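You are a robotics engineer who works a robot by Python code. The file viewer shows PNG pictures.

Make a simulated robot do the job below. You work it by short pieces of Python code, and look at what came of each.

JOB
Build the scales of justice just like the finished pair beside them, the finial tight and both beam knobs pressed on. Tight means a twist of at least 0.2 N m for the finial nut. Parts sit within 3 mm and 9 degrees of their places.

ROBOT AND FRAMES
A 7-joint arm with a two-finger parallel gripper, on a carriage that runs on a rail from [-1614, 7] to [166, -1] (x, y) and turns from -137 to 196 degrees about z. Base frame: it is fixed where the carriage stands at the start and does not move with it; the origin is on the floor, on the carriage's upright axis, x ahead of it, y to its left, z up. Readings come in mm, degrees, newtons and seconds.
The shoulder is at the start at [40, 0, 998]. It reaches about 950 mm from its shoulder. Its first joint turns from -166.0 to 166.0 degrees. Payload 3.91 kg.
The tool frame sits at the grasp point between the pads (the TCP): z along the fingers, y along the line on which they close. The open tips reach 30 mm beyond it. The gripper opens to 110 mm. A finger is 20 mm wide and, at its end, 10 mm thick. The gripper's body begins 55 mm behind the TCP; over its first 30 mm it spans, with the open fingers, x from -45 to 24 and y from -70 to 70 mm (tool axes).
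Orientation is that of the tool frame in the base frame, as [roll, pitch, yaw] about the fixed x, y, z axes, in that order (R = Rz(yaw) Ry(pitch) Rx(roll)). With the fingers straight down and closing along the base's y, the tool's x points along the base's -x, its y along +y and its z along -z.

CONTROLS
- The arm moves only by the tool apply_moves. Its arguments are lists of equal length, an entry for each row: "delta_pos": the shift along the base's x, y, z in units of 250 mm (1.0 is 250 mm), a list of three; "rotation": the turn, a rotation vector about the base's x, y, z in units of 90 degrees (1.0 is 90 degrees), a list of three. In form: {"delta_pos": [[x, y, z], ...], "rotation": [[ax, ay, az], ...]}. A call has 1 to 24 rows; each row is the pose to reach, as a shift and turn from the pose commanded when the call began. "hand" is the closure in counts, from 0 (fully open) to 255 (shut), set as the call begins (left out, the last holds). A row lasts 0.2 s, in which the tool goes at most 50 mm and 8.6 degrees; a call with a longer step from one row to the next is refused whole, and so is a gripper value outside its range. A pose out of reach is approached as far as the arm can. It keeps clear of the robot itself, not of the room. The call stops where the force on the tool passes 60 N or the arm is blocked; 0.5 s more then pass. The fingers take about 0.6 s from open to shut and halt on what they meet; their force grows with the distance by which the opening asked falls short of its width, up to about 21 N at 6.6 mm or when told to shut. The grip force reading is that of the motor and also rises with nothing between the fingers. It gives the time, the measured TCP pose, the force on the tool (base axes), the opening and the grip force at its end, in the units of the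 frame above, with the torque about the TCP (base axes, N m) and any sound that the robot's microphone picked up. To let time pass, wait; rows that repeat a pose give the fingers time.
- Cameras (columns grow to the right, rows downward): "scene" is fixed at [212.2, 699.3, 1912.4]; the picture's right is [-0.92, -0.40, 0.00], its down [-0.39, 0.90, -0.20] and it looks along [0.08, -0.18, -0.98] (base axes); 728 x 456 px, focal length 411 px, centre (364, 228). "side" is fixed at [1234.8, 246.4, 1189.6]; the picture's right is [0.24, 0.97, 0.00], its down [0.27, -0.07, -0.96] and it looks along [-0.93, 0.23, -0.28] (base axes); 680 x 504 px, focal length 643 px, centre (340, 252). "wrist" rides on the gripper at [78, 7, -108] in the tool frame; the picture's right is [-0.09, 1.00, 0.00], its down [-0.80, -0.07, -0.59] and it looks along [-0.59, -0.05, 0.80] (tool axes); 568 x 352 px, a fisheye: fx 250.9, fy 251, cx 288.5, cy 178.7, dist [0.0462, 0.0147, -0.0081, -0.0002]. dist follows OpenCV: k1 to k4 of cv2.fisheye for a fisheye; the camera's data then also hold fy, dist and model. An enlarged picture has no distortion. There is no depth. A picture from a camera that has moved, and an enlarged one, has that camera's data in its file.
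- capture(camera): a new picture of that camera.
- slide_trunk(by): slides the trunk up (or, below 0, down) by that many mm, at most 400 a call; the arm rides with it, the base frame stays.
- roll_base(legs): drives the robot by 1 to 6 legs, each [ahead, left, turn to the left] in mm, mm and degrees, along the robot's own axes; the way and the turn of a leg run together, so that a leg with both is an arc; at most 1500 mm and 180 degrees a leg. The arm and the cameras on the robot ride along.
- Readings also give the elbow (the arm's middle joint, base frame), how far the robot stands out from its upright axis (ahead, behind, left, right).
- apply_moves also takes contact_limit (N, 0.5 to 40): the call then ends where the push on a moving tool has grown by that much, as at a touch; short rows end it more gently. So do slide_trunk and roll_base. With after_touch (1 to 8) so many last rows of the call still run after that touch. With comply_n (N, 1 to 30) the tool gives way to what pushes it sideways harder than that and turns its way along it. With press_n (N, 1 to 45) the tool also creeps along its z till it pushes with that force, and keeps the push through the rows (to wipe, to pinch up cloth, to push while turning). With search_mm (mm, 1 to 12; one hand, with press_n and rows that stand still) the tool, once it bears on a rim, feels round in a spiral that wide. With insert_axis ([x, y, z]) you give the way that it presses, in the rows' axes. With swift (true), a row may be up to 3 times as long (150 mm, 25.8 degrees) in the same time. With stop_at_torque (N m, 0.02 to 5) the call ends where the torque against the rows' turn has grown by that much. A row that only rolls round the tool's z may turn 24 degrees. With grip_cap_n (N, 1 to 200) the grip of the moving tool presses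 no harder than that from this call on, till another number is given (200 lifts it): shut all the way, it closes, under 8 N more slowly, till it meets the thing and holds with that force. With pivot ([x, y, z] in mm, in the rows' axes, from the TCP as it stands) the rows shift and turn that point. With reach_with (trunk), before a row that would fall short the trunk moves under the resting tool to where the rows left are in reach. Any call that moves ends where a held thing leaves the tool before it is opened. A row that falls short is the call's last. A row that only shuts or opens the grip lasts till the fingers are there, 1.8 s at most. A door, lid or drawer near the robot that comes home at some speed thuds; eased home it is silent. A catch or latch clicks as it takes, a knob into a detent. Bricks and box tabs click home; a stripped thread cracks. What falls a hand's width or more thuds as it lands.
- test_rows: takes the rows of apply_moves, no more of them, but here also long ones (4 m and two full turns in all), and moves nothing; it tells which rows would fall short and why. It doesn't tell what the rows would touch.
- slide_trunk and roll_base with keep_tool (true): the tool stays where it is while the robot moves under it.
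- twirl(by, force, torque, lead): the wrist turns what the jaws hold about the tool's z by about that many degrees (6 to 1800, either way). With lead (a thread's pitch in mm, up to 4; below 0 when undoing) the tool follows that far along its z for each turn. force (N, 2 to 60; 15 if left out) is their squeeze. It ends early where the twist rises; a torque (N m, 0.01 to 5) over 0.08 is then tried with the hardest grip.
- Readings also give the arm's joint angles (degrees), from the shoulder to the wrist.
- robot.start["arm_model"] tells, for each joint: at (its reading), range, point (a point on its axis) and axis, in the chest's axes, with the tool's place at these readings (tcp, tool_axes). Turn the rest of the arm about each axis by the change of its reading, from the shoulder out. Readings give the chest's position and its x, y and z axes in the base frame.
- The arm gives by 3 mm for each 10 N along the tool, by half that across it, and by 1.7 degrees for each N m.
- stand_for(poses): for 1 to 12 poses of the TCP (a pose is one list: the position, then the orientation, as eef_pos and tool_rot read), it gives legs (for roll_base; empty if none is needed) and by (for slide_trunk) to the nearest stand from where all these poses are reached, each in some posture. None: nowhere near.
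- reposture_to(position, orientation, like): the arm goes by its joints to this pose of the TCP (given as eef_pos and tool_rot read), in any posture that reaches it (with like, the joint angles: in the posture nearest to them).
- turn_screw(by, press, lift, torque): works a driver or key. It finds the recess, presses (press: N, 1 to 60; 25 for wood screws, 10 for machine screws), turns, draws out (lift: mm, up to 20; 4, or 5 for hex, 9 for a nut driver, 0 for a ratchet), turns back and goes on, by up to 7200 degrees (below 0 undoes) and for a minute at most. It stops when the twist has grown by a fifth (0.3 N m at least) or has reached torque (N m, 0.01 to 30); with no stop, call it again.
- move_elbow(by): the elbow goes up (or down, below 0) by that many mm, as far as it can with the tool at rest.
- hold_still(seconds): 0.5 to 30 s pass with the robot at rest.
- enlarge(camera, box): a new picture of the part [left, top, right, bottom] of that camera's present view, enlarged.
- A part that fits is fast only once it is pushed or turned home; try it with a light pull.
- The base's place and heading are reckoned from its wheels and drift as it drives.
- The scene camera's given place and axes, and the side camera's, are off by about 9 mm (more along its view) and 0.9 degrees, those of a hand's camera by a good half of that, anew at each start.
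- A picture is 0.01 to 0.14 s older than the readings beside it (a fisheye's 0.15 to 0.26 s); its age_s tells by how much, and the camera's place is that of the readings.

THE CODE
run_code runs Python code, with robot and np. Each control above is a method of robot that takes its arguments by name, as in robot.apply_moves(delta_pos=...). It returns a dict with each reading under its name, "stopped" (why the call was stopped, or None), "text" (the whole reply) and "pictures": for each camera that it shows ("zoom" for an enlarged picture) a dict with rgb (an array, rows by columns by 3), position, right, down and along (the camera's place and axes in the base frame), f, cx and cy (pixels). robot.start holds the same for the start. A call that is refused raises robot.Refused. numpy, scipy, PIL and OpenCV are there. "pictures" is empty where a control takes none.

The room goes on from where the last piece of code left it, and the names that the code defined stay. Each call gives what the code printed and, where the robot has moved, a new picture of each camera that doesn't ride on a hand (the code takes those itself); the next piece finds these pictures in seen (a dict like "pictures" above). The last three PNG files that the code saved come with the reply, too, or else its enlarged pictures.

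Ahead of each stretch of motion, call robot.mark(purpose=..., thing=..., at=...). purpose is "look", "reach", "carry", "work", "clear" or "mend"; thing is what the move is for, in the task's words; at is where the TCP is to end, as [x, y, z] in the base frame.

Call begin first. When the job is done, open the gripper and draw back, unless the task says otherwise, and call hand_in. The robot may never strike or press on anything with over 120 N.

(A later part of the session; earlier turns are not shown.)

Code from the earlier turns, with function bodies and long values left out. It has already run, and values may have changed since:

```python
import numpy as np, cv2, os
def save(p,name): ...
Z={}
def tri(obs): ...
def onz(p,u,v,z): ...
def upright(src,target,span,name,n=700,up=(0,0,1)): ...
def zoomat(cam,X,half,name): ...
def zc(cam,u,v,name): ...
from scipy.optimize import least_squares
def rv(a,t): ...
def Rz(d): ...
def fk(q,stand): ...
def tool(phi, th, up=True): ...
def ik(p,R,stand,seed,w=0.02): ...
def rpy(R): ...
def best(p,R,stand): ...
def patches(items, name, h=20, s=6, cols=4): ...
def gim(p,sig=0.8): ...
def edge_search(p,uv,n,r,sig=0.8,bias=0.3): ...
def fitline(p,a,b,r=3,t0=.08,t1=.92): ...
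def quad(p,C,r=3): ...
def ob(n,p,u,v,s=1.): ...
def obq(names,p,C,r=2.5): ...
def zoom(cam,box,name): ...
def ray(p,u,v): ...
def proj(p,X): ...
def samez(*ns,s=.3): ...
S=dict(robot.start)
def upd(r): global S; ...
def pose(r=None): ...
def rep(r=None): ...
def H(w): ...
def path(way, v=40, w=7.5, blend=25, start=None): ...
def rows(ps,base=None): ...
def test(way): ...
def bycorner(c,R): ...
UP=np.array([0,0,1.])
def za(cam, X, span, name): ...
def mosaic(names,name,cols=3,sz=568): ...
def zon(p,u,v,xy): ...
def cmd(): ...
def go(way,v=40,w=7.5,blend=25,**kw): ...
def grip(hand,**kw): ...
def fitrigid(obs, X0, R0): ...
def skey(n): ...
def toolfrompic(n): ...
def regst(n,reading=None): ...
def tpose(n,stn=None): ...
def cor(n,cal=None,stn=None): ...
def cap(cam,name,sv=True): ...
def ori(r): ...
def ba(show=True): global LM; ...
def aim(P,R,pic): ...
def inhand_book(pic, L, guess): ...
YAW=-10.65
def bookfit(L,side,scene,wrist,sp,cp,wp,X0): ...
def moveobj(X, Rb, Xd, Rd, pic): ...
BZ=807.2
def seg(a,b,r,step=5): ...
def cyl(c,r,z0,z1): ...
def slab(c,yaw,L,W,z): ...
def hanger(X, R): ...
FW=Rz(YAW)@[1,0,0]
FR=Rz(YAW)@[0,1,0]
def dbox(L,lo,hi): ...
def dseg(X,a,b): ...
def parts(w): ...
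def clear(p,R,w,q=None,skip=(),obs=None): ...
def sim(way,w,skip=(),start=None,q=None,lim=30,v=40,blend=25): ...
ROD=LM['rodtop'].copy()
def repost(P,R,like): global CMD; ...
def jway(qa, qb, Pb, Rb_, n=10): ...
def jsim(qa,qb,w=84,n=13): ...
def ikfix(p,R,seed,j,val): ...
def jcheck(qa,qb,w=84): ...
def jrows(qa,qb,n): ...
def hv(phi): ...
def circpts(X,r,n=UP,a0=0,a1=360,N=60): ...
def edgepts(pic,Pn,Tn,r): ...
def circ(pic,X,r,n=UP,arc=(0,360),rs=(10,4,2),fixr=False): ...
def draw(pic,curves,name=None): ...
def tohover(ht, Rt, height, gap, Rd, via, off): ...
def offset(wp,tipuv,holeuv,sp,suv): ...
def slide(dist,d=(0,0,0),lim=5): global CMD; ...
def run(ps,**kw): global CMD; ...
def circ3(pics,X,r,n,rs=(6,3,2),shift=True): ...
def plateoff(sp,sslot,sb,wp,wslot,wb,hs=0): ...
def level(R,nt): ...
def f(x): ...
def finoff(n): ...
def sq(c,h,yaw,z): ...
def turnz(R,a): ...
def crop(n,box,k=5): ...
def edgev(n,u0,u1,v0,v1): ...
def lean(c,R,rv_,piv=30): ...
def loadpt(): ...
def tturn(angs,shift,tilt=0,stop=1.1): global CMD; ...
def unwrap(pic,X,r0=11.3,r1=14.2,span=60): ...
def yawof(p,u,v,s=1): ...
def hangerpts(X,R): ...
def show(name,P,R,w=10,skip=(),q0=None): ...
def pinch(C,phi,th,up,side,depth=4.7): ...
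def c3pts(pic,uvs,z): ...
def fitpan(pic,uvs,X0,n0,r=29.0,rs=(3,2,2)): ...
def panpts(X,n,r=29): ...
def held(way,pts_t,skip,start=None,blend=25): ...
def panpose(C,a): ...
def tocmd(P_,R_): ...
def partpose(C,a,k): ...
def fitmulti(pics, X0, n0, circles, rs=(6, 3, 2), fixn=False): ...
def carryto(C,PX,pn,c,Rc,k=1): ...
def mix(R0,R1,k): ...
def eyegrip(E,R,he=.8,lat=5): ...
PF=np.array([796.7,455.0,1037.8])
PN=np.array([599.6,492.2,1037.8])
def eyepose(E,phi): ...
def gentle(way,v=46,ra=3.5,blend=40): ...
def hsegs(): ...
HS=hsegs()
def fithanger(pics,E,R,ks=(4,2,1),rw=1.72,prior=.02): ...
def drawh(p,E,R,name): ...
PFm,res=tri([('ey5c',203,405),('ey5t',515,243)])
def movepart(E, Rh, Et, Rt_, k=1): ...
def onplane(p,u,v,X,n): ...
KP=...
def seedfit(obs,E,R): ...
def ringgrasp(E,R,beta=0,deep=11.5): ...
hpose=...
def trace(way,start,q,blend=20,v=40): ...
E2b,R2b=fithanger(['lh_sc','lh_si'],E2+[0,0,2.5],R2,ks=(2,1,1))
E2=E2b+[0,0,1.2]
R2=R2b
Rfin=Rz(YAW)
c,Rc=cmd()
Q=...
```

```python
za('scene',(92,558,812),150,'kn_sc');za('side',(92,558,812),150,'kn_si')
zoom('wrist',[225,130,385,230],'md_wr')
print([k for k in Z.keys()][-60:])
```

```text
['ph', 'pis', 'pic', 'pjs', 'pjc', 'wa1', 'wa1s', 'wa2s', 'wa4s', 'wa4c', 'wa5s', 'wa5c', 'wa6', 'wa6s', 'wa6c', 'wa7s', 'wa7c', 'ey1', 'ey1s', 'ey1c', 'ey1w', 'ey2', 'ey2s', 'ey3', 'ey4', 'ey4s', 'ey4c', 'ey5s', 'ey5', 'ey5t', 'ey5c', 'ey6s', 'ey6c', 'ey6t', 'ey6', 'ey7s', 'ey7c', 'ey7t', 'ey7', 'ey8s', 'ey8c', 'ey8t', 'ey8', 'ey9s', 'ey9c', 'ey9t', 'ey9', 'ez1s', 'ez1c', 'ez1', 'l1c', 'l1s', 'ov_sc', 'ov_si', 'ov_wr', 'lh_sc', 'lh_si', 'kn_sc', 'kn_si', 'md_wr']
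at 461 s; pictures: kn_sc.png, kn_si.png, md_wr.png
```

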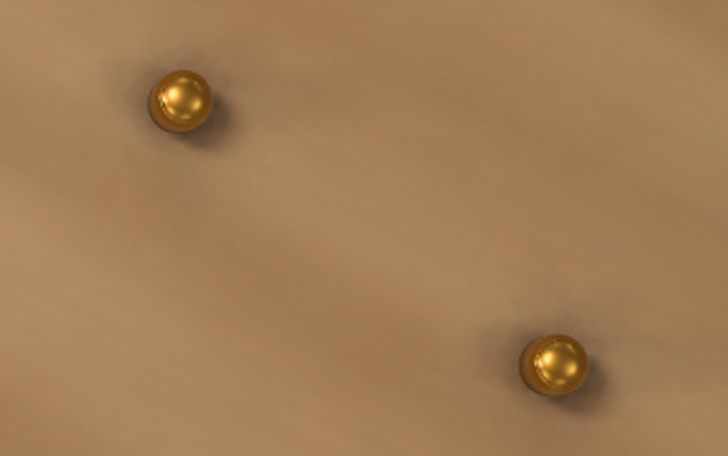

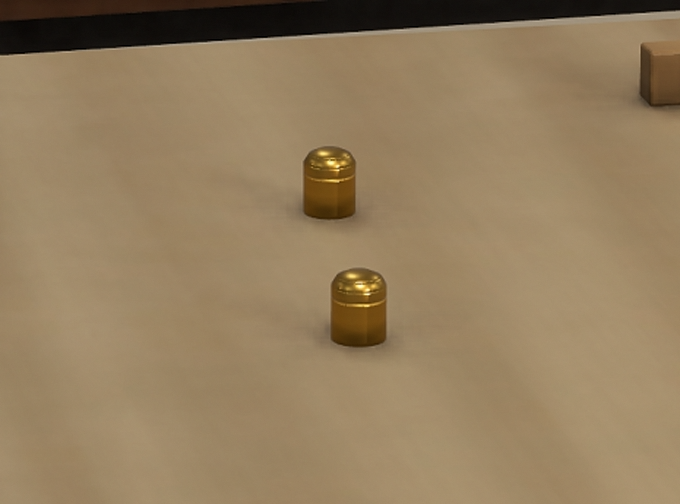

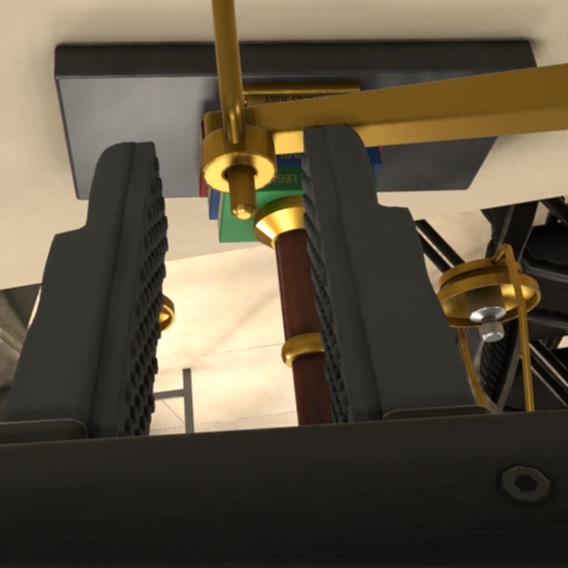

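```python
K1,e=tri([('kn_sc',183,99),('kn_si',358.5,297)]);print(K1,e)
K2,e=tri([('kn_sc',558,363),('kn_si',329.5,173)]);print(K2,e)
print(onz('kn_sc',183,99,BZ+10),onz('kn_sc',558,363,BZ+10))
for v in(347,341,311,306,293,267): print(v,zon('kn_si',358.5,v,K1))
c,Rc=cmd()
for phi,th in((35,10),(35,14),(35,20),(10,15),(0,20),(-25,22),(55,15)):
    Rk=tool(phi,th,False)
    Pk=np.r_[K1[:2],BZ+4.5]-Rk[:,2]*27
    Pf=PF+[0,0,-4]-Rk[:,2]*27
    w0=[(c-Rc[:,2]*12+[0,0,14],Rc),(c-Rc[:,2]*35+[-10,0,40],Rc),([600,440,1120],mix(Rc,Rk,.3)),([220,540,950],Rk),(Pk+[0,0,40],Rk),(Pk,Rk)]
    print(phi,th);qa=sim(w0,24,skip=('k1',))
    w1=[(Pk+[0,0,60],Rk),([450,440,1080],Rk),([700,420,1115],Rk),(Pf+[0,0,25],Rk),(Pf,Rk)]
    qb=sim(w1,11,skip=('k1',),start=(Pk,Rk),q=qa)
    Q=np.r_[trace(w0,cmd(),np.array(S['joint angles'])),trace(w1,(Pk,Rk),qa)];print('  minj6',np.abs(Q[:,5]).min().round(),'elbow',Q[-1,-3:].round(), 'min elbow z',Q[:,-1].min().round())
```

```text
[135.97 549.92 816.2 ] [np.float64(0.1748309086314902), np.float64(0.1748309086313503)]
[ 46.57 567.55 816.19] [np.float64(0.23540882486231196), np.float64(0.23540882486233516)]
[135.98 549.89 817.2 ] [ 46.64 567.45 817.2 ]
347 [136.03 550.13 804.95]
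341 [136.02 550.12 806.3 ]
311 [136.02 550.1  813.04]
306 [136.02 550.09 814.16]
293 [136.01 550.08 817.07]
267 [136.01 550.06 822.88]
35 10
23 rows; ik err 0.0 margin 32 jump 11 q [-50.24  48.68 -27.18 107.53  26.1   25.36  43.57] {'h1': (9.6, 'tip-', 0), 'beam': (8.7, 'tip-', 0)}
23 rows; ik err 0.0 margin 30 jump 13 q [ 25.45  60.98 -33.26  38.43  30.63  75.9  -10.89] {'h1': (1.6, 'tip+', 22), 'beam': (3.1, 'tip-', 22)}
  minj6 25.0 elbow [ 442.  266. 1256.] min elbow z 1256.0
35 14
23 rows; ik err 0.0 margin 31 jump 11 q [-54.69  49.65 -30.57 108.83  25.88  22.71  45.95] {'h1': (9.6, 'tip-', 0), 'beam': (8.7, 'tip-', 0)}
23 rows; ik err 0.0 margin 28 jump 12 q [ 22.67  57.16 -34.42  47.66  32.01  67.89 -13.68] {'h1': (1.4, 'tip+', 22), 'beam': (3.1, 'tip-', 22)}
  minj6 23.0 elbow [ 423.  270. 1279.] min elbow z 1279.0
35 20
23 rows; ik err 0.0 margin 28 jump 12 q [-62.04  52.26 -36.54 110.49  27.57  19.52  48.23] {'h1': (9.6, 'tip-', 0), 'beam': (8.7, 'tip-', 0)}
23 rows; ik err 0.0 margin 25 jump 10 q [ 19.38  52.95 -35.75  58.26  34.81  57.27 -17.72] {'h1': (0.9, 'tip-', 22), 'beam': (3.1, 'tip-', 22)}
  minj6 20.0 elbow [ 401.  272. 1304.] min elbow z 1297.0
10 15
23 rows; ik err 0.0 margin 32 jump 12 q [-60.39  54.82 -38.37 103.84  29.37  33.15  69.89] {'h1': (9.6, 'tip-', 0), 'beam': (8.7, 'tip-', 0)}
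23 rows; ik err 0.0 margin 31 jump 12 q [ 18.77  58.89 -40.52  46.93  30.64  68.32  13.37] {'h1': (1.2, 'tip+', 22), 'beam': (3.2, 'tip-', 22)}
  minj6 30.0 elbow [ 412.  287. 1271.] min elbow z 1271.0
0 20
23 rows; ik err 0.0 margin 32 jump 12 q [-66.34  60.48 -45.61 100.53  31.28  39.72  81.03] {'h1': (9.7, 'tip-', 0), 'beam': (8.7, 'tip-', 0)}
23 rows; ik err 0.0 margin 32 jump 11 q [ 13.91  58.27 -45.18  52.16  29.54  62.83  23.95] {'h1': (0.9, 'tip+', 22), 'beam': (3.2, 'tip-', 22)}
  minj6 28.0 elbow [ 390.  302. 1277.] min elbow z 1264.0
-25 22
23 rows; ik err 0.0 margin 34 jump 14 q [-66.44  67.2  -51.57  92.36  36.29  55.4  101.61] {'h1': (9.7, 'tip-', 0), 'beam': (8.7, 'tip-', 0)}
23 rows; ik err 0.0 margin 37 jump 13 q [ 13.7   65.39 -53.1   40.57  29.36  73.88  52.6 ] {'h1': (0.6, 'tip+', 22), 'beam': (3.2, 'tip+', 22)}
  minj6 31.0 elbow [ 402.  315. 1237.] min elbow z 1225.0
55 15
23 rows; ik err 0.0 margin 29 jump 11 q [-49.4   46.46 -24.33 112.58  25.15  14.73  24.63] {'h1': (9.6, 'tip-', 0), 'beam': (8.7, 'tip-', 0)}
23 rows; ik err 0.0 margin 26 jump 12 q [ 25.96  56.46 -29.94  47.6   33.67  68.31 -35.38] {'h1': (1.4, 'tip-', 22), 'beam': (3.1, 'tip-', 22)}
  minj6 15.0 elbow [ 434.  256. 1282.] min elbow z 1282.0
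at 461 s; pictures: none, as the robot has not moved
```

```python
Rk=tool(35,10,False)
Pk=bycorner(np.r_[K1[:2],BZ+2.0],Rk)
# keep the knob in the middle of the pad: tip centre over the knob
Pk=np.r_[K1[:2],BZ+3.8+3.0]-Rk[:,2]*(30-3.0/np.cos(np.radians(10)))
print(Pk,Pk+Rk@[10,0,30],Pk+Rk@[-10,0,30])
c,Rc=cmd()
w0=[(c-Rc[:,2]*12+[0,0,14],Rc),(c-Rc[:,2]*35+[-10,0,40],Rc),([600,445,1115],mix(Rc,Rk,.3)),([215,540,940],Rk),(Pk+[0,0,45],Rk),(Pk+[0,0,22],Rk)]
sim(w0,26)
robot.mark(purpose='reach',thing='beam knob',at=Pk.tolist())
go(w0)
cap('wrist','ka1');za('wrist',K1,70,'ka1z');za('side',K1+[0,0,12],110,'ka1s')
```

```text
[132.13 547.24 840.54] [128.33 544.58 809.26] [144.47 555.87 812.74]
22 rows; ik err 0.0 margin 32 jump 11 q [-52.38  46.33 -30.09 108.    26.46  28.11  42.95] {'k1': (12.5, 'tip-', 21), 'h1': (10.4, 'tip-', 0), 'beam': (9.7, 'tip-', 0)}
t 465.3 pos [133.9 544.3 861.7] rot [ 180.    10.2 -145. ] F [-0.2  0.3  0.2] T [0.02, 0.02, -0.01] w 25.8 ff 0.2 q [-51.4  45.8 -28.9 108.5  24.6  27.4  44.3] stop None
    joints allow a turn about the tool's z of: [160.0, -290.0]
   err [ 1.77 -2.94 -0.84] [ 0.11 -0.16 -0.  ]
at 465 s; pictures: scene, side, ka1.png, ka1z.png, ka1s.png
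```

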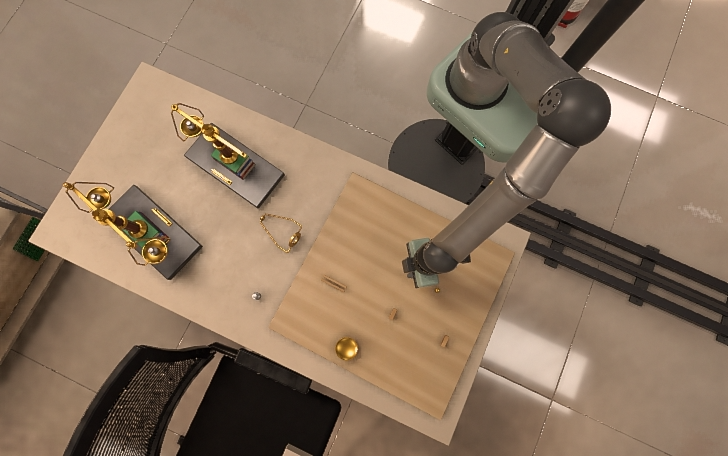

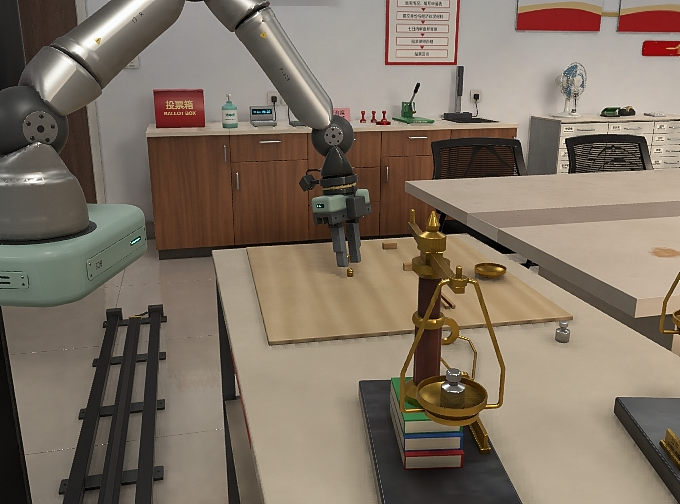

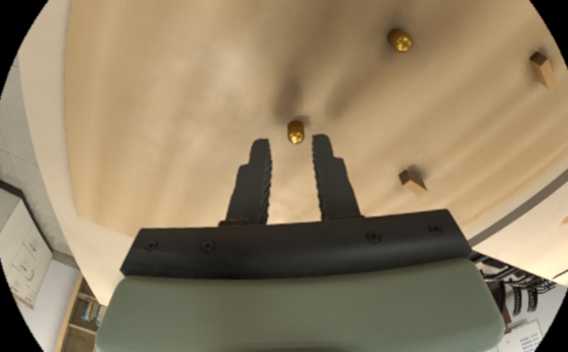

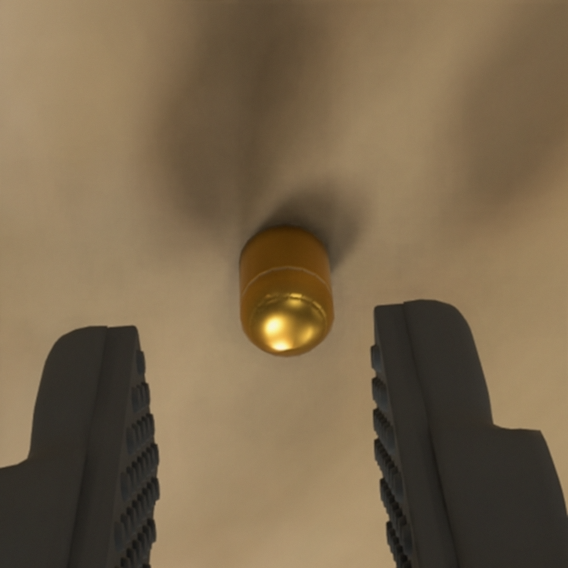

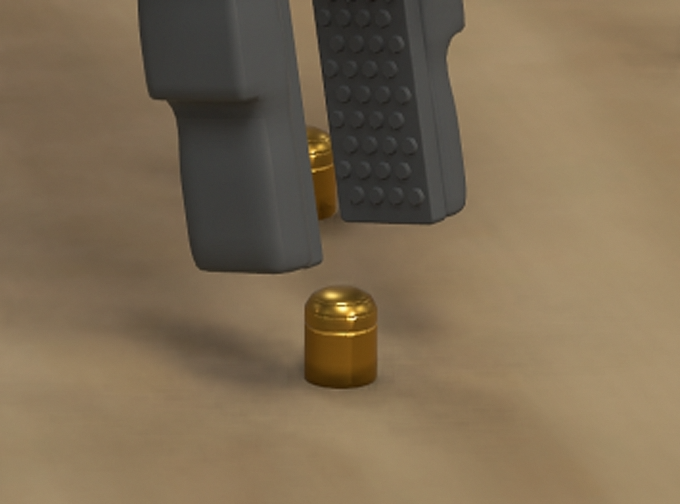

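```python
Xb,r_,e=circ('ka1z',np.r_[K1[:2],BZ],5.85,arc=(0,360),rs=(8,4,2),fixr=True) if False else (None,None,None)
print(c3pts('ka1z',[(240,262),(252,238),(284,225),(315,236),(329,258)],BZ))
print(c3pts('ka1z',[(243,290),(258,273),(286,267),(312,273),(328,288)],BZ+9.2))
draw('ka1z',[circpts(np.r_[K1[:2],BZ],5.85,UP)[0],circpts(np.r_[K1[:2],BZ+9.2],5.85,UP)[0]],'d1')
t_,Rt_=tpose('ka1z');print(t_,pose()[0])
tips=np.array([t_+Rt_@[sx*10,sy*12.9,30] for sx in(-1,1) for sy in(-1,1)])
draw('ka1s',[circpts(np.r_[K1[:2],BZ],5.85,UP)[0],circpts(np.r_[K1[:2],BZ+9.2],5.85,UP)[0],tips],'d2')
```

```text
(array([136.72, 551.25, 807.2 ]), np.float64(5.925928049225503))
(array([136.79, 550.97, 816.4 ]), np.float64(5.985845826635553))
[134.31 544.86 862.67] [133.9 544.3 861.7]
at 465 s; pictures: d1.png, d2.png
```

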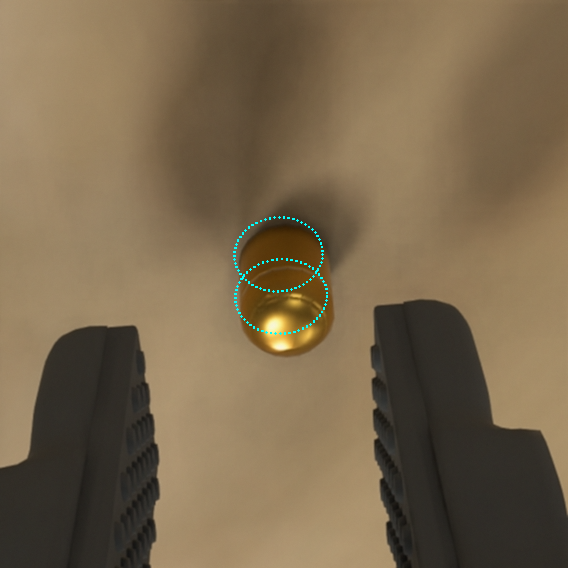

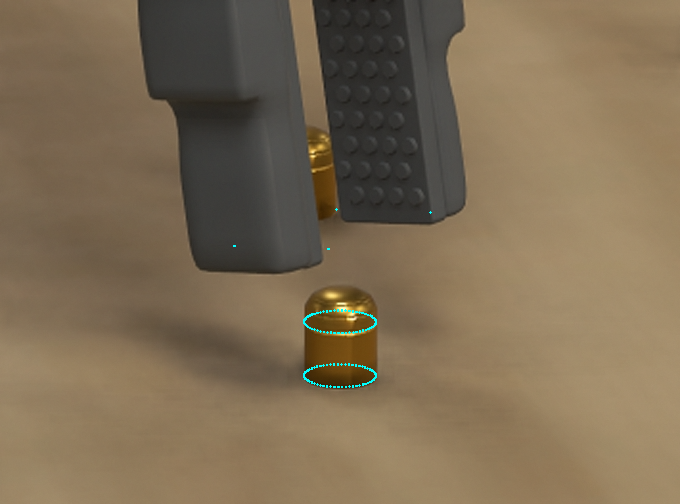

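```python
c,Rc=cmd()
tgt=np.array([130.6,549.4,842.3])
go([(tgt+[0,0,10],Rc),(tgt,Rc)],v=14,blend=6)
cap('wrist','ka2',False);za('wrist',K1,70,'ka2z');za('side',K1+[0,0,6],90,'ka2s')
t_,Rt_=tpose('ka2z');print(t_)
Kw,r_=np.r_[K1[:2],BZ],5.9
draw('ka2z',[circpts(Kw,5.85,UP)[0],circpts(Kw+[0,0,9.2],5.85,UP)[0]],'d1')
```

```text
t 466.3 pos [132.2 547.6 842.1] rot [-179.9   10.1 -145. ] F [ 0.1 -0.4  0. ] T [-0.02, -0.01, -0.02] w 25.8 ff 0.1 q [-50.4  48.2 -27.4 107.4  25.4  25.9  44.2] stop None
    joints allow a turn about the tool's z of: [160.0, -290.0]
   err [ 1.6 -1.8 -0.2] [-0.02 -0.14 -0.02]
[132.2  547.47 842.34]
at 466 s; pictures: scene, side, ka2z.png, ka2s.png, d1.png
```

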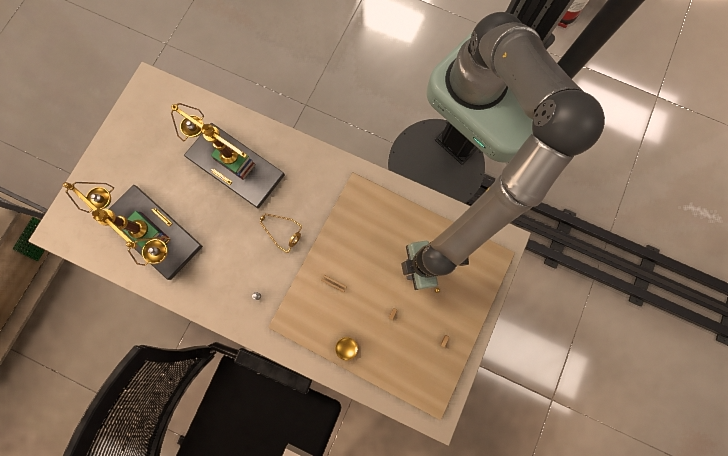

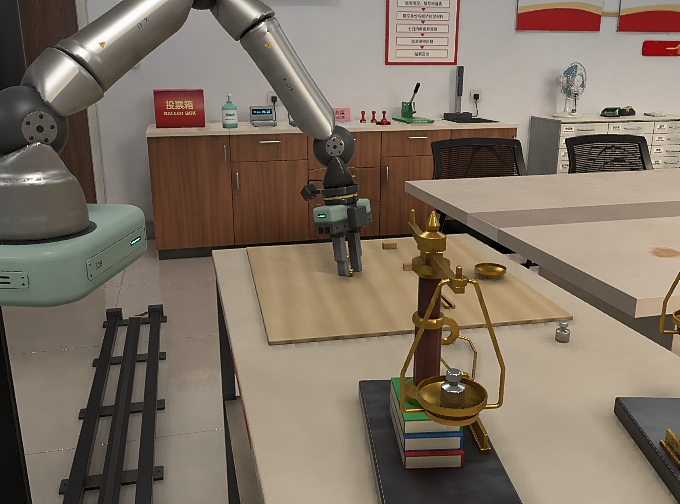

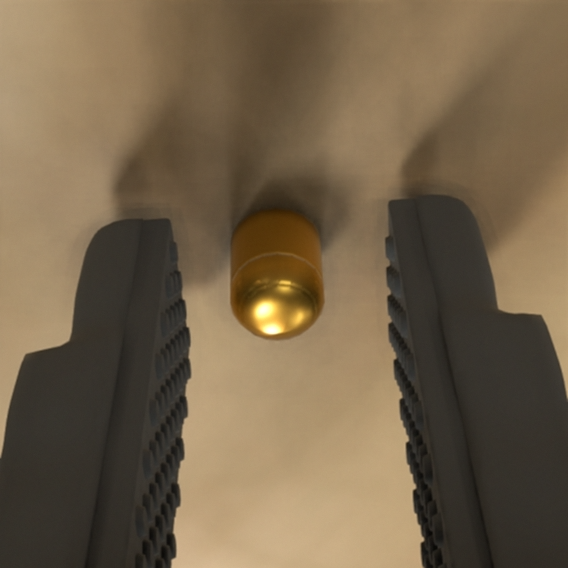

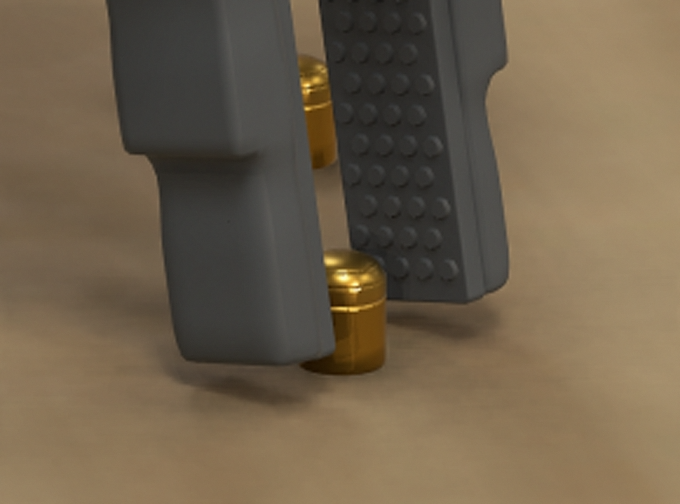

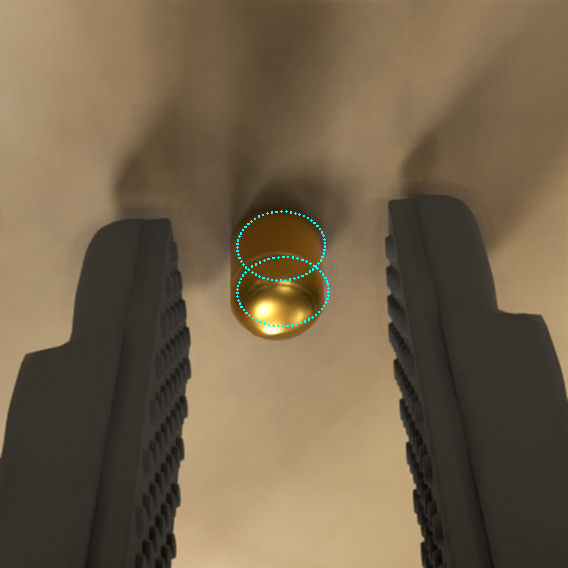

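```python
grip(255)
za('wrist',K1,50,'ka3z');za('side',K1+[0,0,6],90,'ka3s')
t_,Rt_=tpose('ka3z');print(t_)
```

```text
t 466.9 pos [132.5 547.2 842.2] rot [ 180.    10.1 -145. ] F [ 0.5  0.6 -0.6] T [-0.01, -0.01, 0.0] w 11.4 ff 20.6 q [-50.4  48.2 -27.4 107.3  25.4  26.   44.2] stop None
    mean force: [0.1, 0.02, -0.4] | joints allow a turn about the tool's z of: [160.0, -290.0]
   err [ 1.9 -2.2 -0.1] [ 0.06 -0.08 -0.  ]
[132.01 547.68 842.79]
at 467 s; pictures: scene, side, ka3z.png, ka3s.png
```

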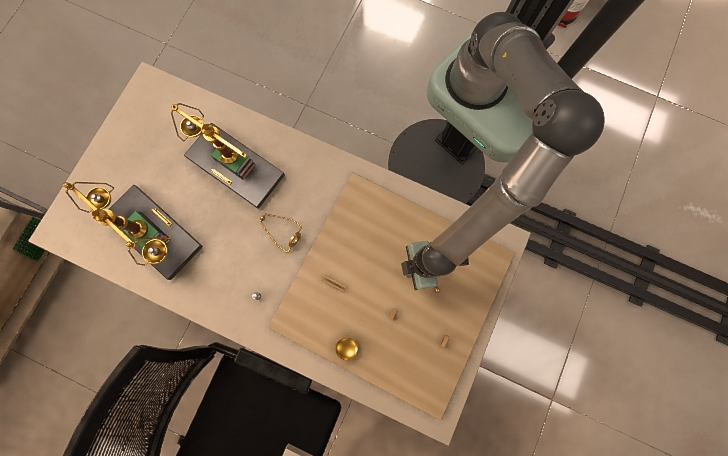

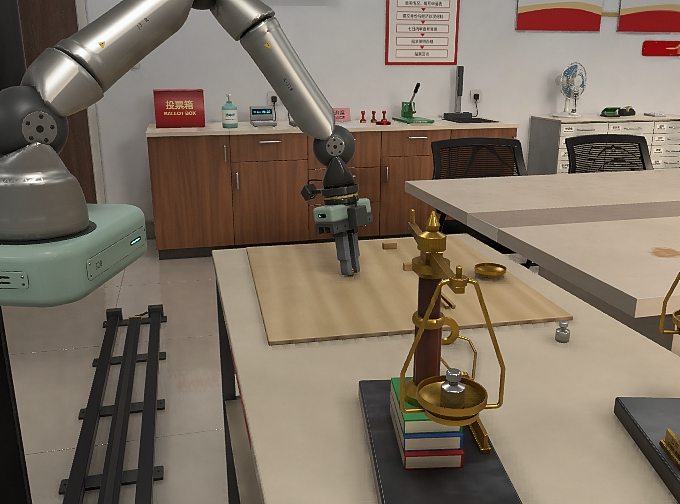

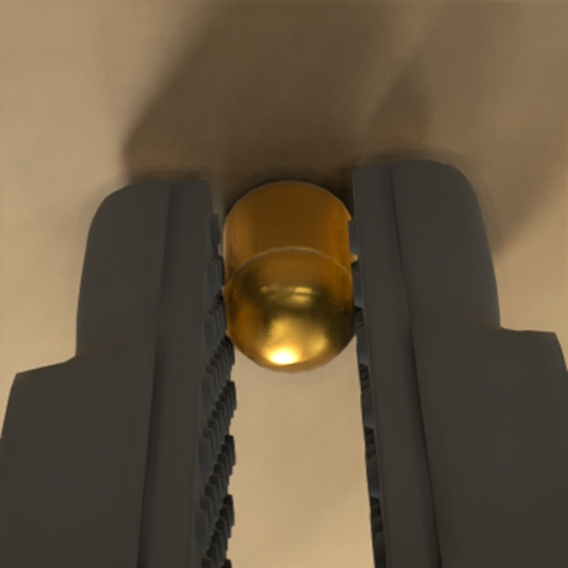

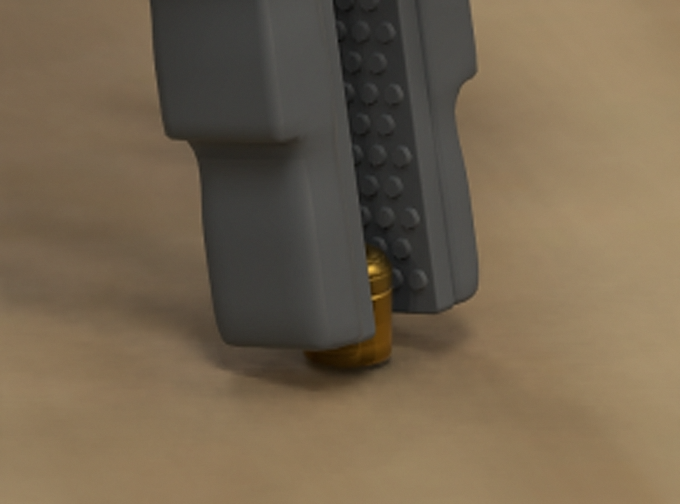

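```python
Kb,rr=c3pts('ka3z',[(225,228),(240,198),(285,181),(330,191),(350,215)],BZ+.3);print(Kb,rr)
Kt=(Kb-t_)@Rt_;print('Kt',Kt)
c,Rc=cmd()
Pf=PFm-Rk@Kt
w1=[(c+[0,0,50],Rk),([420,455,1075],Rk),([690,425,1122],Rk),(Pf+[-8,-3,32],Rk),(Pf+[0,0,6],Rk)]
sim(w1,11.4,skip=('k1',))
held(w1,np.array([np.r_[Kt-Rk.T@np.array([0,0,-6]),8]]),('k1',))
robot.mark(purpose='carry',thing='beam knob',at=(Pf+[0,0,-8.5]).tolist())
go(w1)
za('wrist',PFm+[0,0,4],55,'kb1z');za('side',PFm+[0,0,4],60,'kb1s');za('scene',PFm,70,'kb1c')
```

```text
[136.03 550.8  807.5 ] 5.990427004198413
Kt [ 1.12  0.22 35.64]
22 rows; ik err 0.0 margin 31 jump 14 q [ 26.21  60.73 -33.19  35.51  30.29  78.64 -10.11] {'h1': (19.9, 'tip+', 21), 'beam': (10.2, 'tip+', 21)}
held part {'beam': (1.5, 21), 'h1': (13.2, 21)}
t 471.7 pos [ 792.3  449.4 1078.5] rot [ 180.    10.1 -145. ] F [-0.3  0.  -0.2] T [-0.02, -0.03, 0.0] w 11.4 ff 21.6 q [ 26.3  60.2 -32.5  36.5  29.6  78.1 -10.3] stop None
    joints allow a turn about the tool's z of: [190.0, -170.0]
   err [-0.5  -2.35 -0.86] [ 0.06 -0.08 -0.  ]
at 472 s; pictures: scene, side, kb1z.png, kb1s.png, kb1c.png
```

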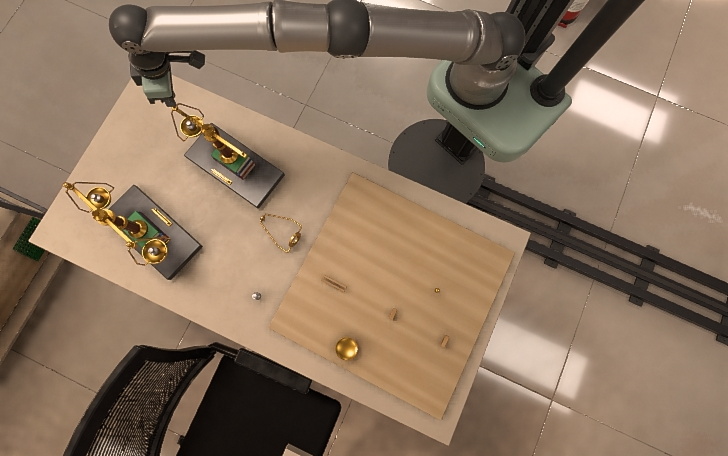

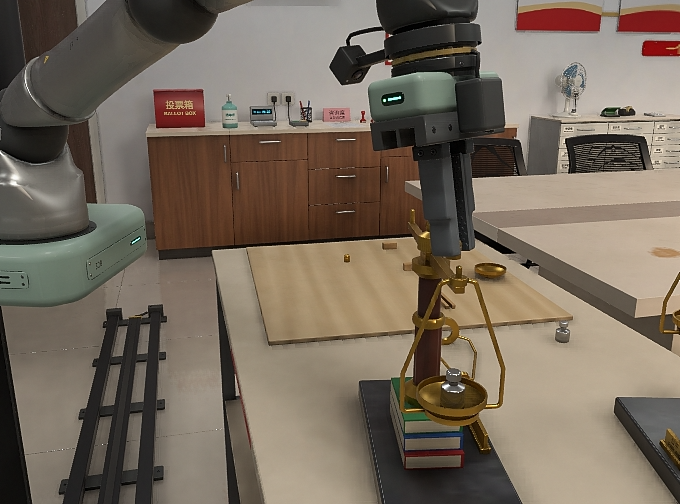

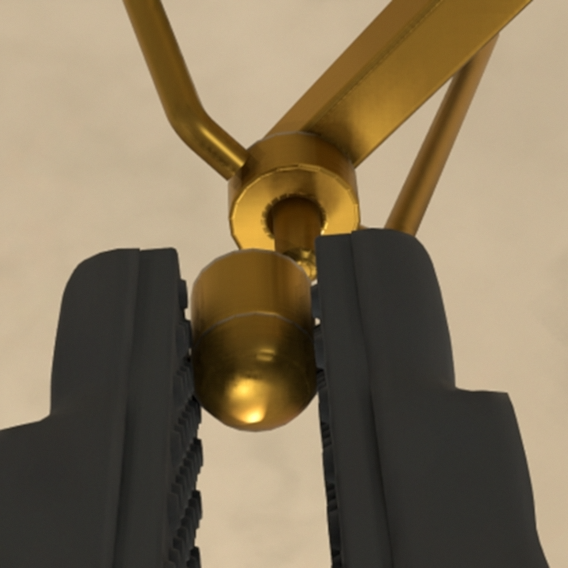

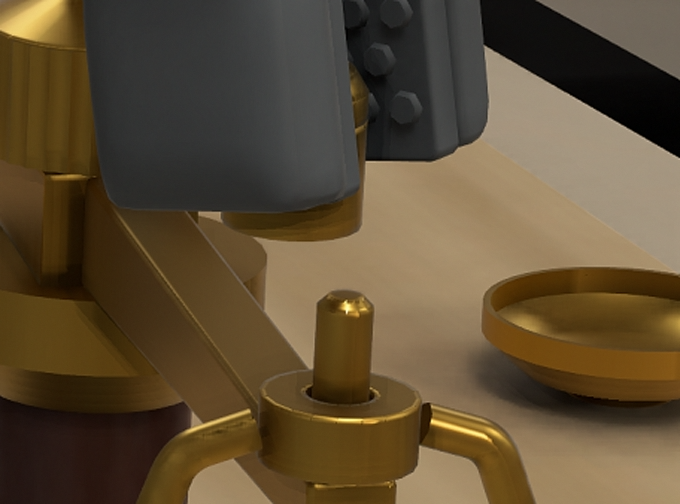

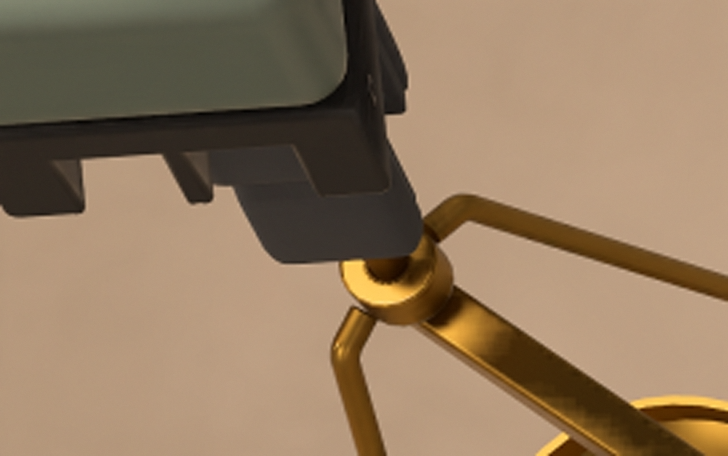

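```python
def fitc(obs,X0,r,n=UP):
    # obs: (picture, height above the centre, radius, [(u,v)...]); nearest distance in the picture
    def f(x):
        o=[]
        for p,h,r_,uv in obs:
            C=proj(p,circpts(x+h*np.array(n),r_,np.array(n,float),N=720)[0]);c0=proj(p,[x+h*np.array(n)])[0];sc=np.linalg.norm(C-c0,axis=1).max()/r_
            for q_ in uv:
                d=np.linalg.norm(C-q_,axis=1);i=d.argmin();tn=C[(i+1)%len(C)]-C[i-1];tn/=np.linalg.norm(tn)+1e-9
                o.append(((q_-C[i])@np.array([-tn[1],tn[0]]))/sc)
        return np.array(o)
    s=least_squares(f,np.array(X0,float),diff_step=None,x_scale=1,method='lm');return s.x,np.abs(s.fun).max()
t_,Rt_=tpose('kb1z');K0=t_+Rt_@Kt;print('pred',K0)
Kc,e=fitc([('kb1z',0,6,[(191,293),(203,268),(226,253),(250,249),(275,252),(297,264)]),('kb1s',0,6,[(221,217),(232,230),(260,238),(295,241),(330,240),(352,235),(362,226)])],K0,6);print(Kc,e)
Ec,e=fitc([('kb1z',0,7.1,[(229,218),(236,195),(258,174),(293,166),(328,174),(351,196),(359,220)]),('kb1s',0,7.1,[(260,391),(272,378),(300,370),(385,376),(412,388),(421,402),(408,413),(370,420),(320,417),(280,407)])],PFm-[0,0,8.5],7.1);print(Ec,e)
Pt,e=tri([('kb1z',298,264),('kb1s',346,296)]);print(Pt,e)
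draw('kb1z',[circpts(Kc,6,UP)[0],circpts(Kc+[0,0,9.2],6,UP)[0],circpts(Ec,7.1,UP)[0],circpts(Ec,2.5,UP)[0],circpts(Ec+[0,0,7.5],2.5,UP)[0]],'d1')
draw('kb1s',[circpts(Kc,6,UP)[0],circpts(Kc+[0,0,9.2],6,UP)[0],circpts(Ec,7.1,UP)[0],circpts(Ec,2.5,UP)[0],circpts(Ec+[0,0,7.5],2.5,UP)[0]],'d2')
```

```text
pred [ 797.43  451.9  1043.98]
[ 796.69  450.81 1045.28] 0.6019216029760738
[ 796.87  456.49 1029.07] 0.6842140365492777
[ 795.8   456.26 1037.71] [np.float64(0.151179094898968), np.float64(0.15117909489897513)]
at 472 s; pictures: d1.png, d2.png
```

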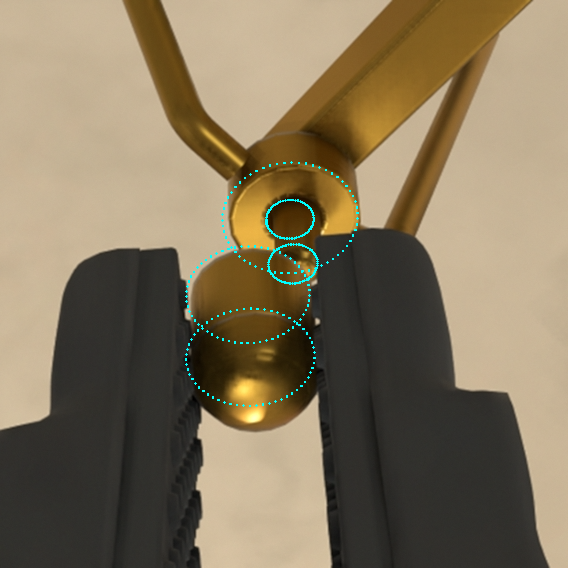

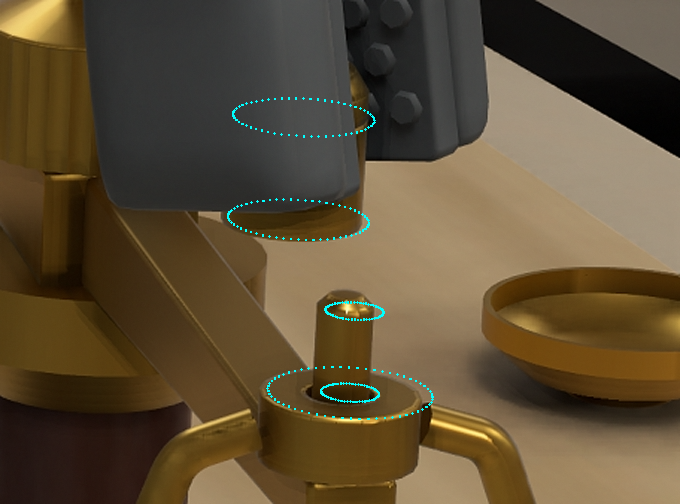

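```python
def fitc(obs,X0):
    # obs: (picture, height, radius, [(u,v)...]) of level circles about one upright axis
    def f(x):
        o=[]
        for p,h,r_,uv in obs:
            cam=cor(p)['position'];dv=x-cam;dv/=np.linalg.norm(dv);s_=abs(dv[2]);hz=np.r_[dv[:2],0]/np.linalg.norm(dv[:2])
            for u,v in uv:
                P=onz(p,u,v,x[2]+h)-x;P[2]=0;d=np.linalg.norm(P);n_=P/d;a=n_@hz
                o.append((d-r_)/np.sqrt(1-a*a+a*a/s_**2))
        return np.array(o)
    X0=np.array(X0,float);s=least_squares(lambda d:f(X0+d),np.zeros(3));return X0+s.x,np.abs(s.fun).max()
Kc,e=tri([('kb1z',251,296),('kb1s',291.5,221.5)]);print(Kc,e)
Ec,e=tri([('kb1z',294,220),('kb1s',340.5,396)]);print(Ec,e)
Kc,e=fitc([('kb1z',0,6,[(191,293),(203,268),(226,253),(250,249),(275,252),(297,264)]),('kb1s',0,6,[(221,217),(232,230),(260,238),(295,241),(330,240),(352,235),(362,226)])],Kc);print(Kc,e)
Ec,e=fitc([('kb1z',0,6.9,[(229,218),(236,195),(258,174),(293,166),(328,174),(351,196),(359,220)]),('kb1s',0,6.9,[(260,391),(272,378),(300,370),(385,376),(412,388),(421,402),(408,413),(370,420),(320,417),(280,407)])],Ec);print(Ec,e)
def dk(a,b):
    for p,n in((a,'d1'),(b,'d2')): draw(p,[circpts(Kc,6,UP)[0],circpts(Kc+[0,0,9.2],6,UP)[0],circpts(Ec,6.9,UP)[0],circpts(np.r_[Pt[:2],Ec[2]],2.5,UP)[0],circpts(Pt-[0,0,1],2.5,UP)[0]],n)
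dk('kb1z','kb1s')
```

```text
[ 796.38  450.69 1045.22] [np.float64(0.3862682578996091), np.float64(0.3862682578997012)]
[ 796.49  456.33 1028.94] [np.float64(0.5811486959763543), np.float64(0.5811486959764941)]
[ 796.65  450.81 1045.32] 0.5731775492675348
[ 796.64  456.39 1028.97] 0.6673580114206107
at 472 s; pictures: d1.png, d2.png
```

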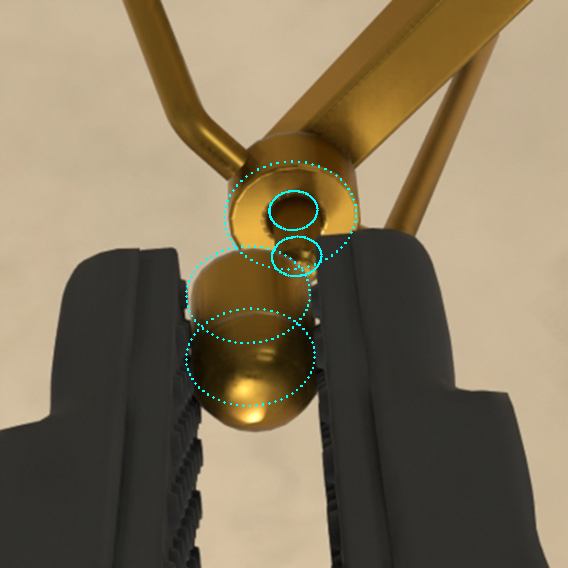

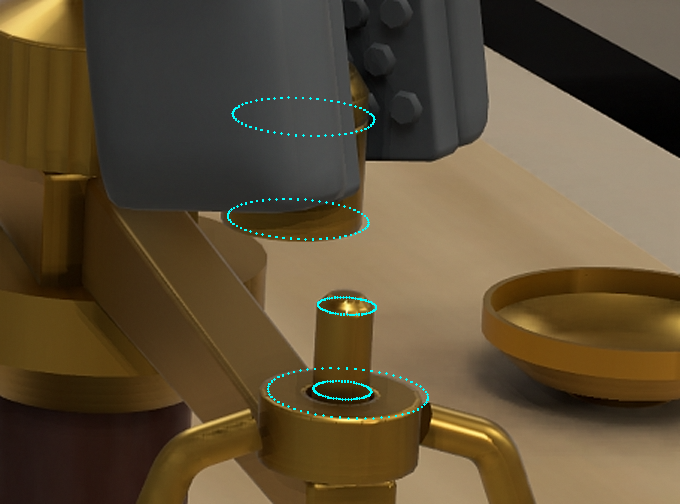

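```python
c,Rc=cmd()
go([(c+[-.2,5.4,-4.5],Rc)],v=6)
za('wrist',PFm+[0,0,2],45,'kb2z');za('side',PFm+[0,0,2],50,'kb2s')
```

```text
t 472.7 pos [ 792.6  454.3 1074.4] rot [ 180.    10.1 -145. ] F [-0.5 -0.4  0.3] T [0.01, -0.04, -0.02] w 11.4 ff 21.3 q [ 26.3  61.2 -32.4  35.1  29.6  78.3  -9.5] stop None
    joints allow a turn about the tool's z of: [190.0, -170.0]
   err [-0.   -2.85 -0.46] [ 0.06 -0.08 -0.  ]
at 473 s; pictures: scene, side, kb2z.png, kb2s.png
```

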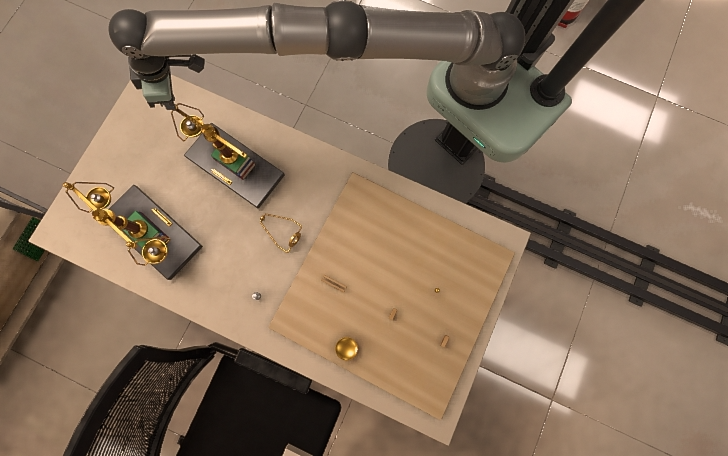

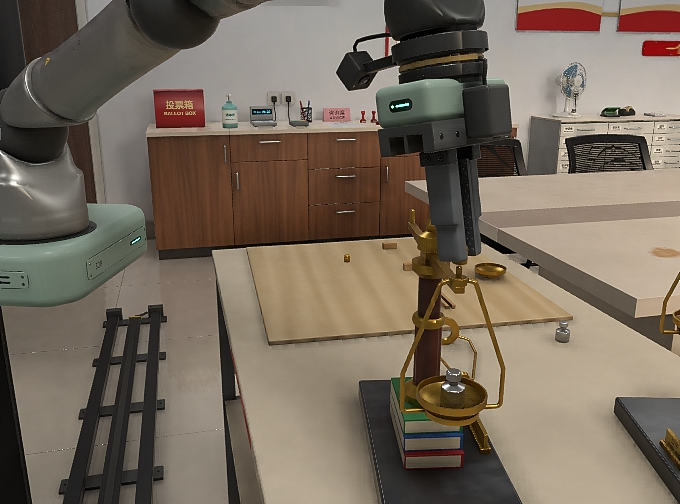

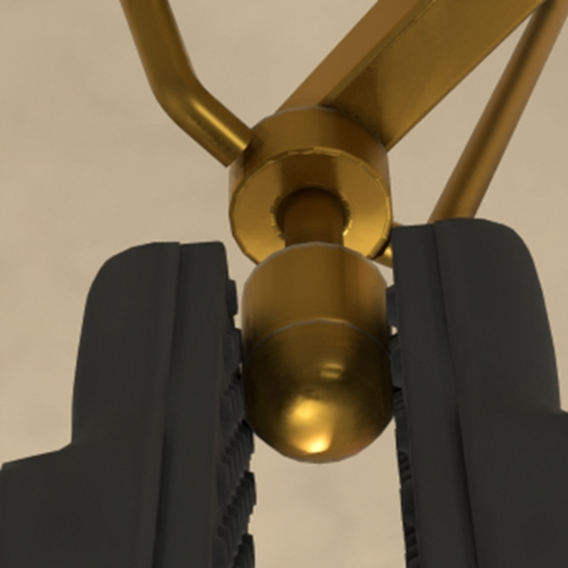

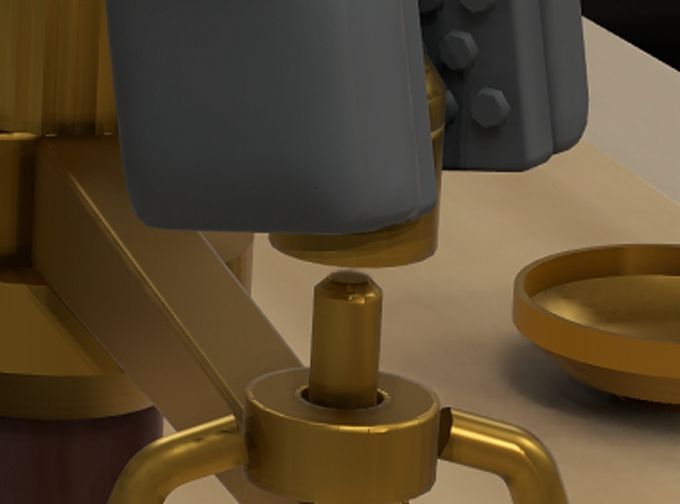

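```python
c,Rc=cmd();cK=(c.copy(),Rc.copy());pK=pose()
robot.mark(purpose='work',thing='beam knob',at=(pK[0]+[0,0,-11.5]).tolist())
run([(c+[0,0,-1.5*i],Rc) for i in range(1,9)],contact_limit=3)
za('wrist',PFm+[0,0,0],45,'kb3z');za('side',PFm+[0,0,-2],50,'kb3s')
```

```text
t 474.7 pos [ 793.1  456.3 1062.6] rot [ 180.    10.1 -145. ] F [ 0.1  0.  -0.3] T [0.01, 0.05, 0.01] w 11.4 ff 21.3 q [ 25.9  61.3 -32.2  36.8  29.6  76.7  -9.9] stop None
    joints allow a turn about the tool's z of: [190.0, -170.0]
   err [ 0.5  -0.85 -0.26] [ 0.06 -0.08 -0.  ]
at 475 s; pictures: scene, side, kb3z.png, kb3s.png
```

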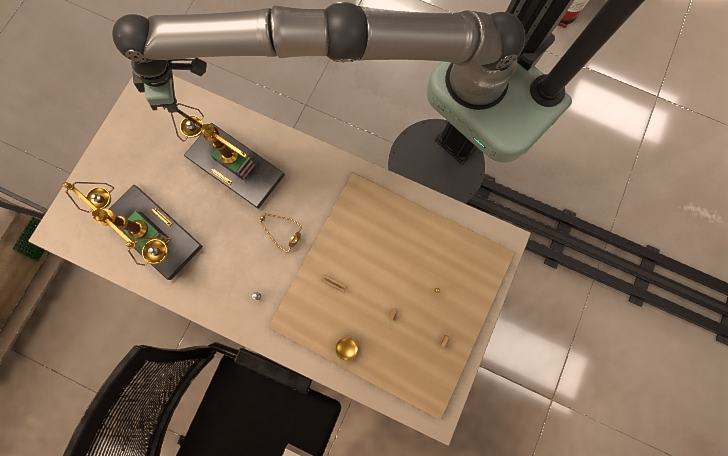

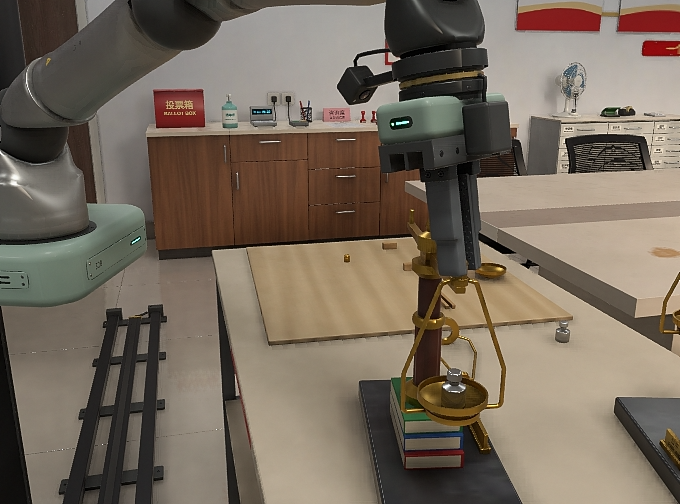

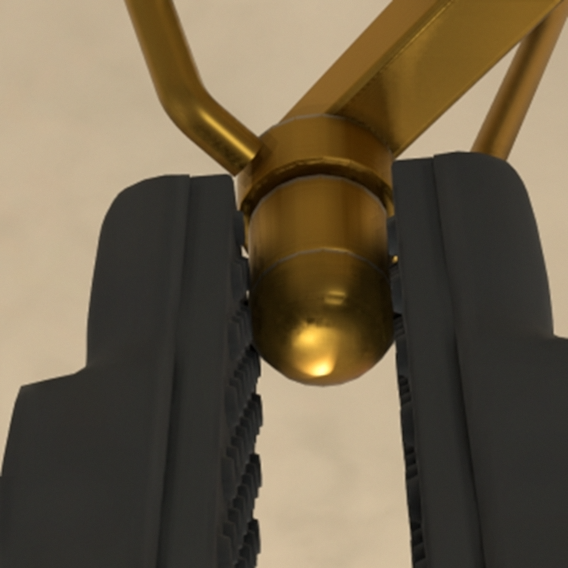

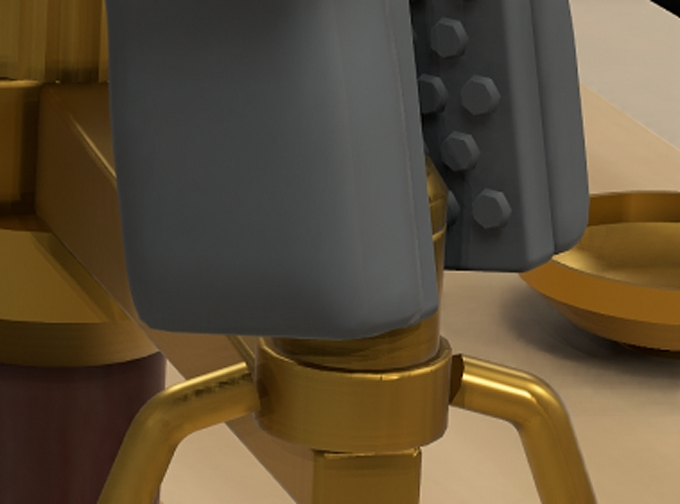

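```python
print(zon('kb2s',342.5,430,PFm),zon('kb3s',353,385,PFm))
def side_lat(p,u,v,X):
    o,d=ray(p,u,v);h=np.array(X)[:2]-o[:2];h/=np.linalg.norm(h);P=zon(p,u,v,X);return (P[:2]-np.array(X)[:2])@np.array([h[1],-h[0]]),P[2]
print(side_lat('kb1s',340,425,PFm),side_lat('kb2s',342,430,PFm),side_lat('kb3s',353,385,PFm))
za('side',(ROD[0],ROD[1],1030),160,'bm_s');za('scene',(ROD[0],ROD[1],1025),260,'bm_c')
draw('bm_s',[circpts(np.array(PN),2.5,UP)[0],circpts(np.array(PFm)-[0,0,9],6.9,UP)[0]],'d1')
draw('bm_c',[circpts(np.array(PN),2.5,UP)[0],circpts(np.array(PFm)-[0,0,9],6.9,UP)[0]],'d2')
```

```text
[ 797.2   455.59 1026.55] [ 797.46  456.12 1026.  ]
(np.float64(0.7860900003282525), np.float64(1026.2683557964117)) (np.float64(0.794698741845487), np.float64(1026.5431971261962)) (np.float64(1.419746034933514), np.float64(1025.9986944638795))
at 475 s; pictures: bm_c.png, d1.png, d2.png
```

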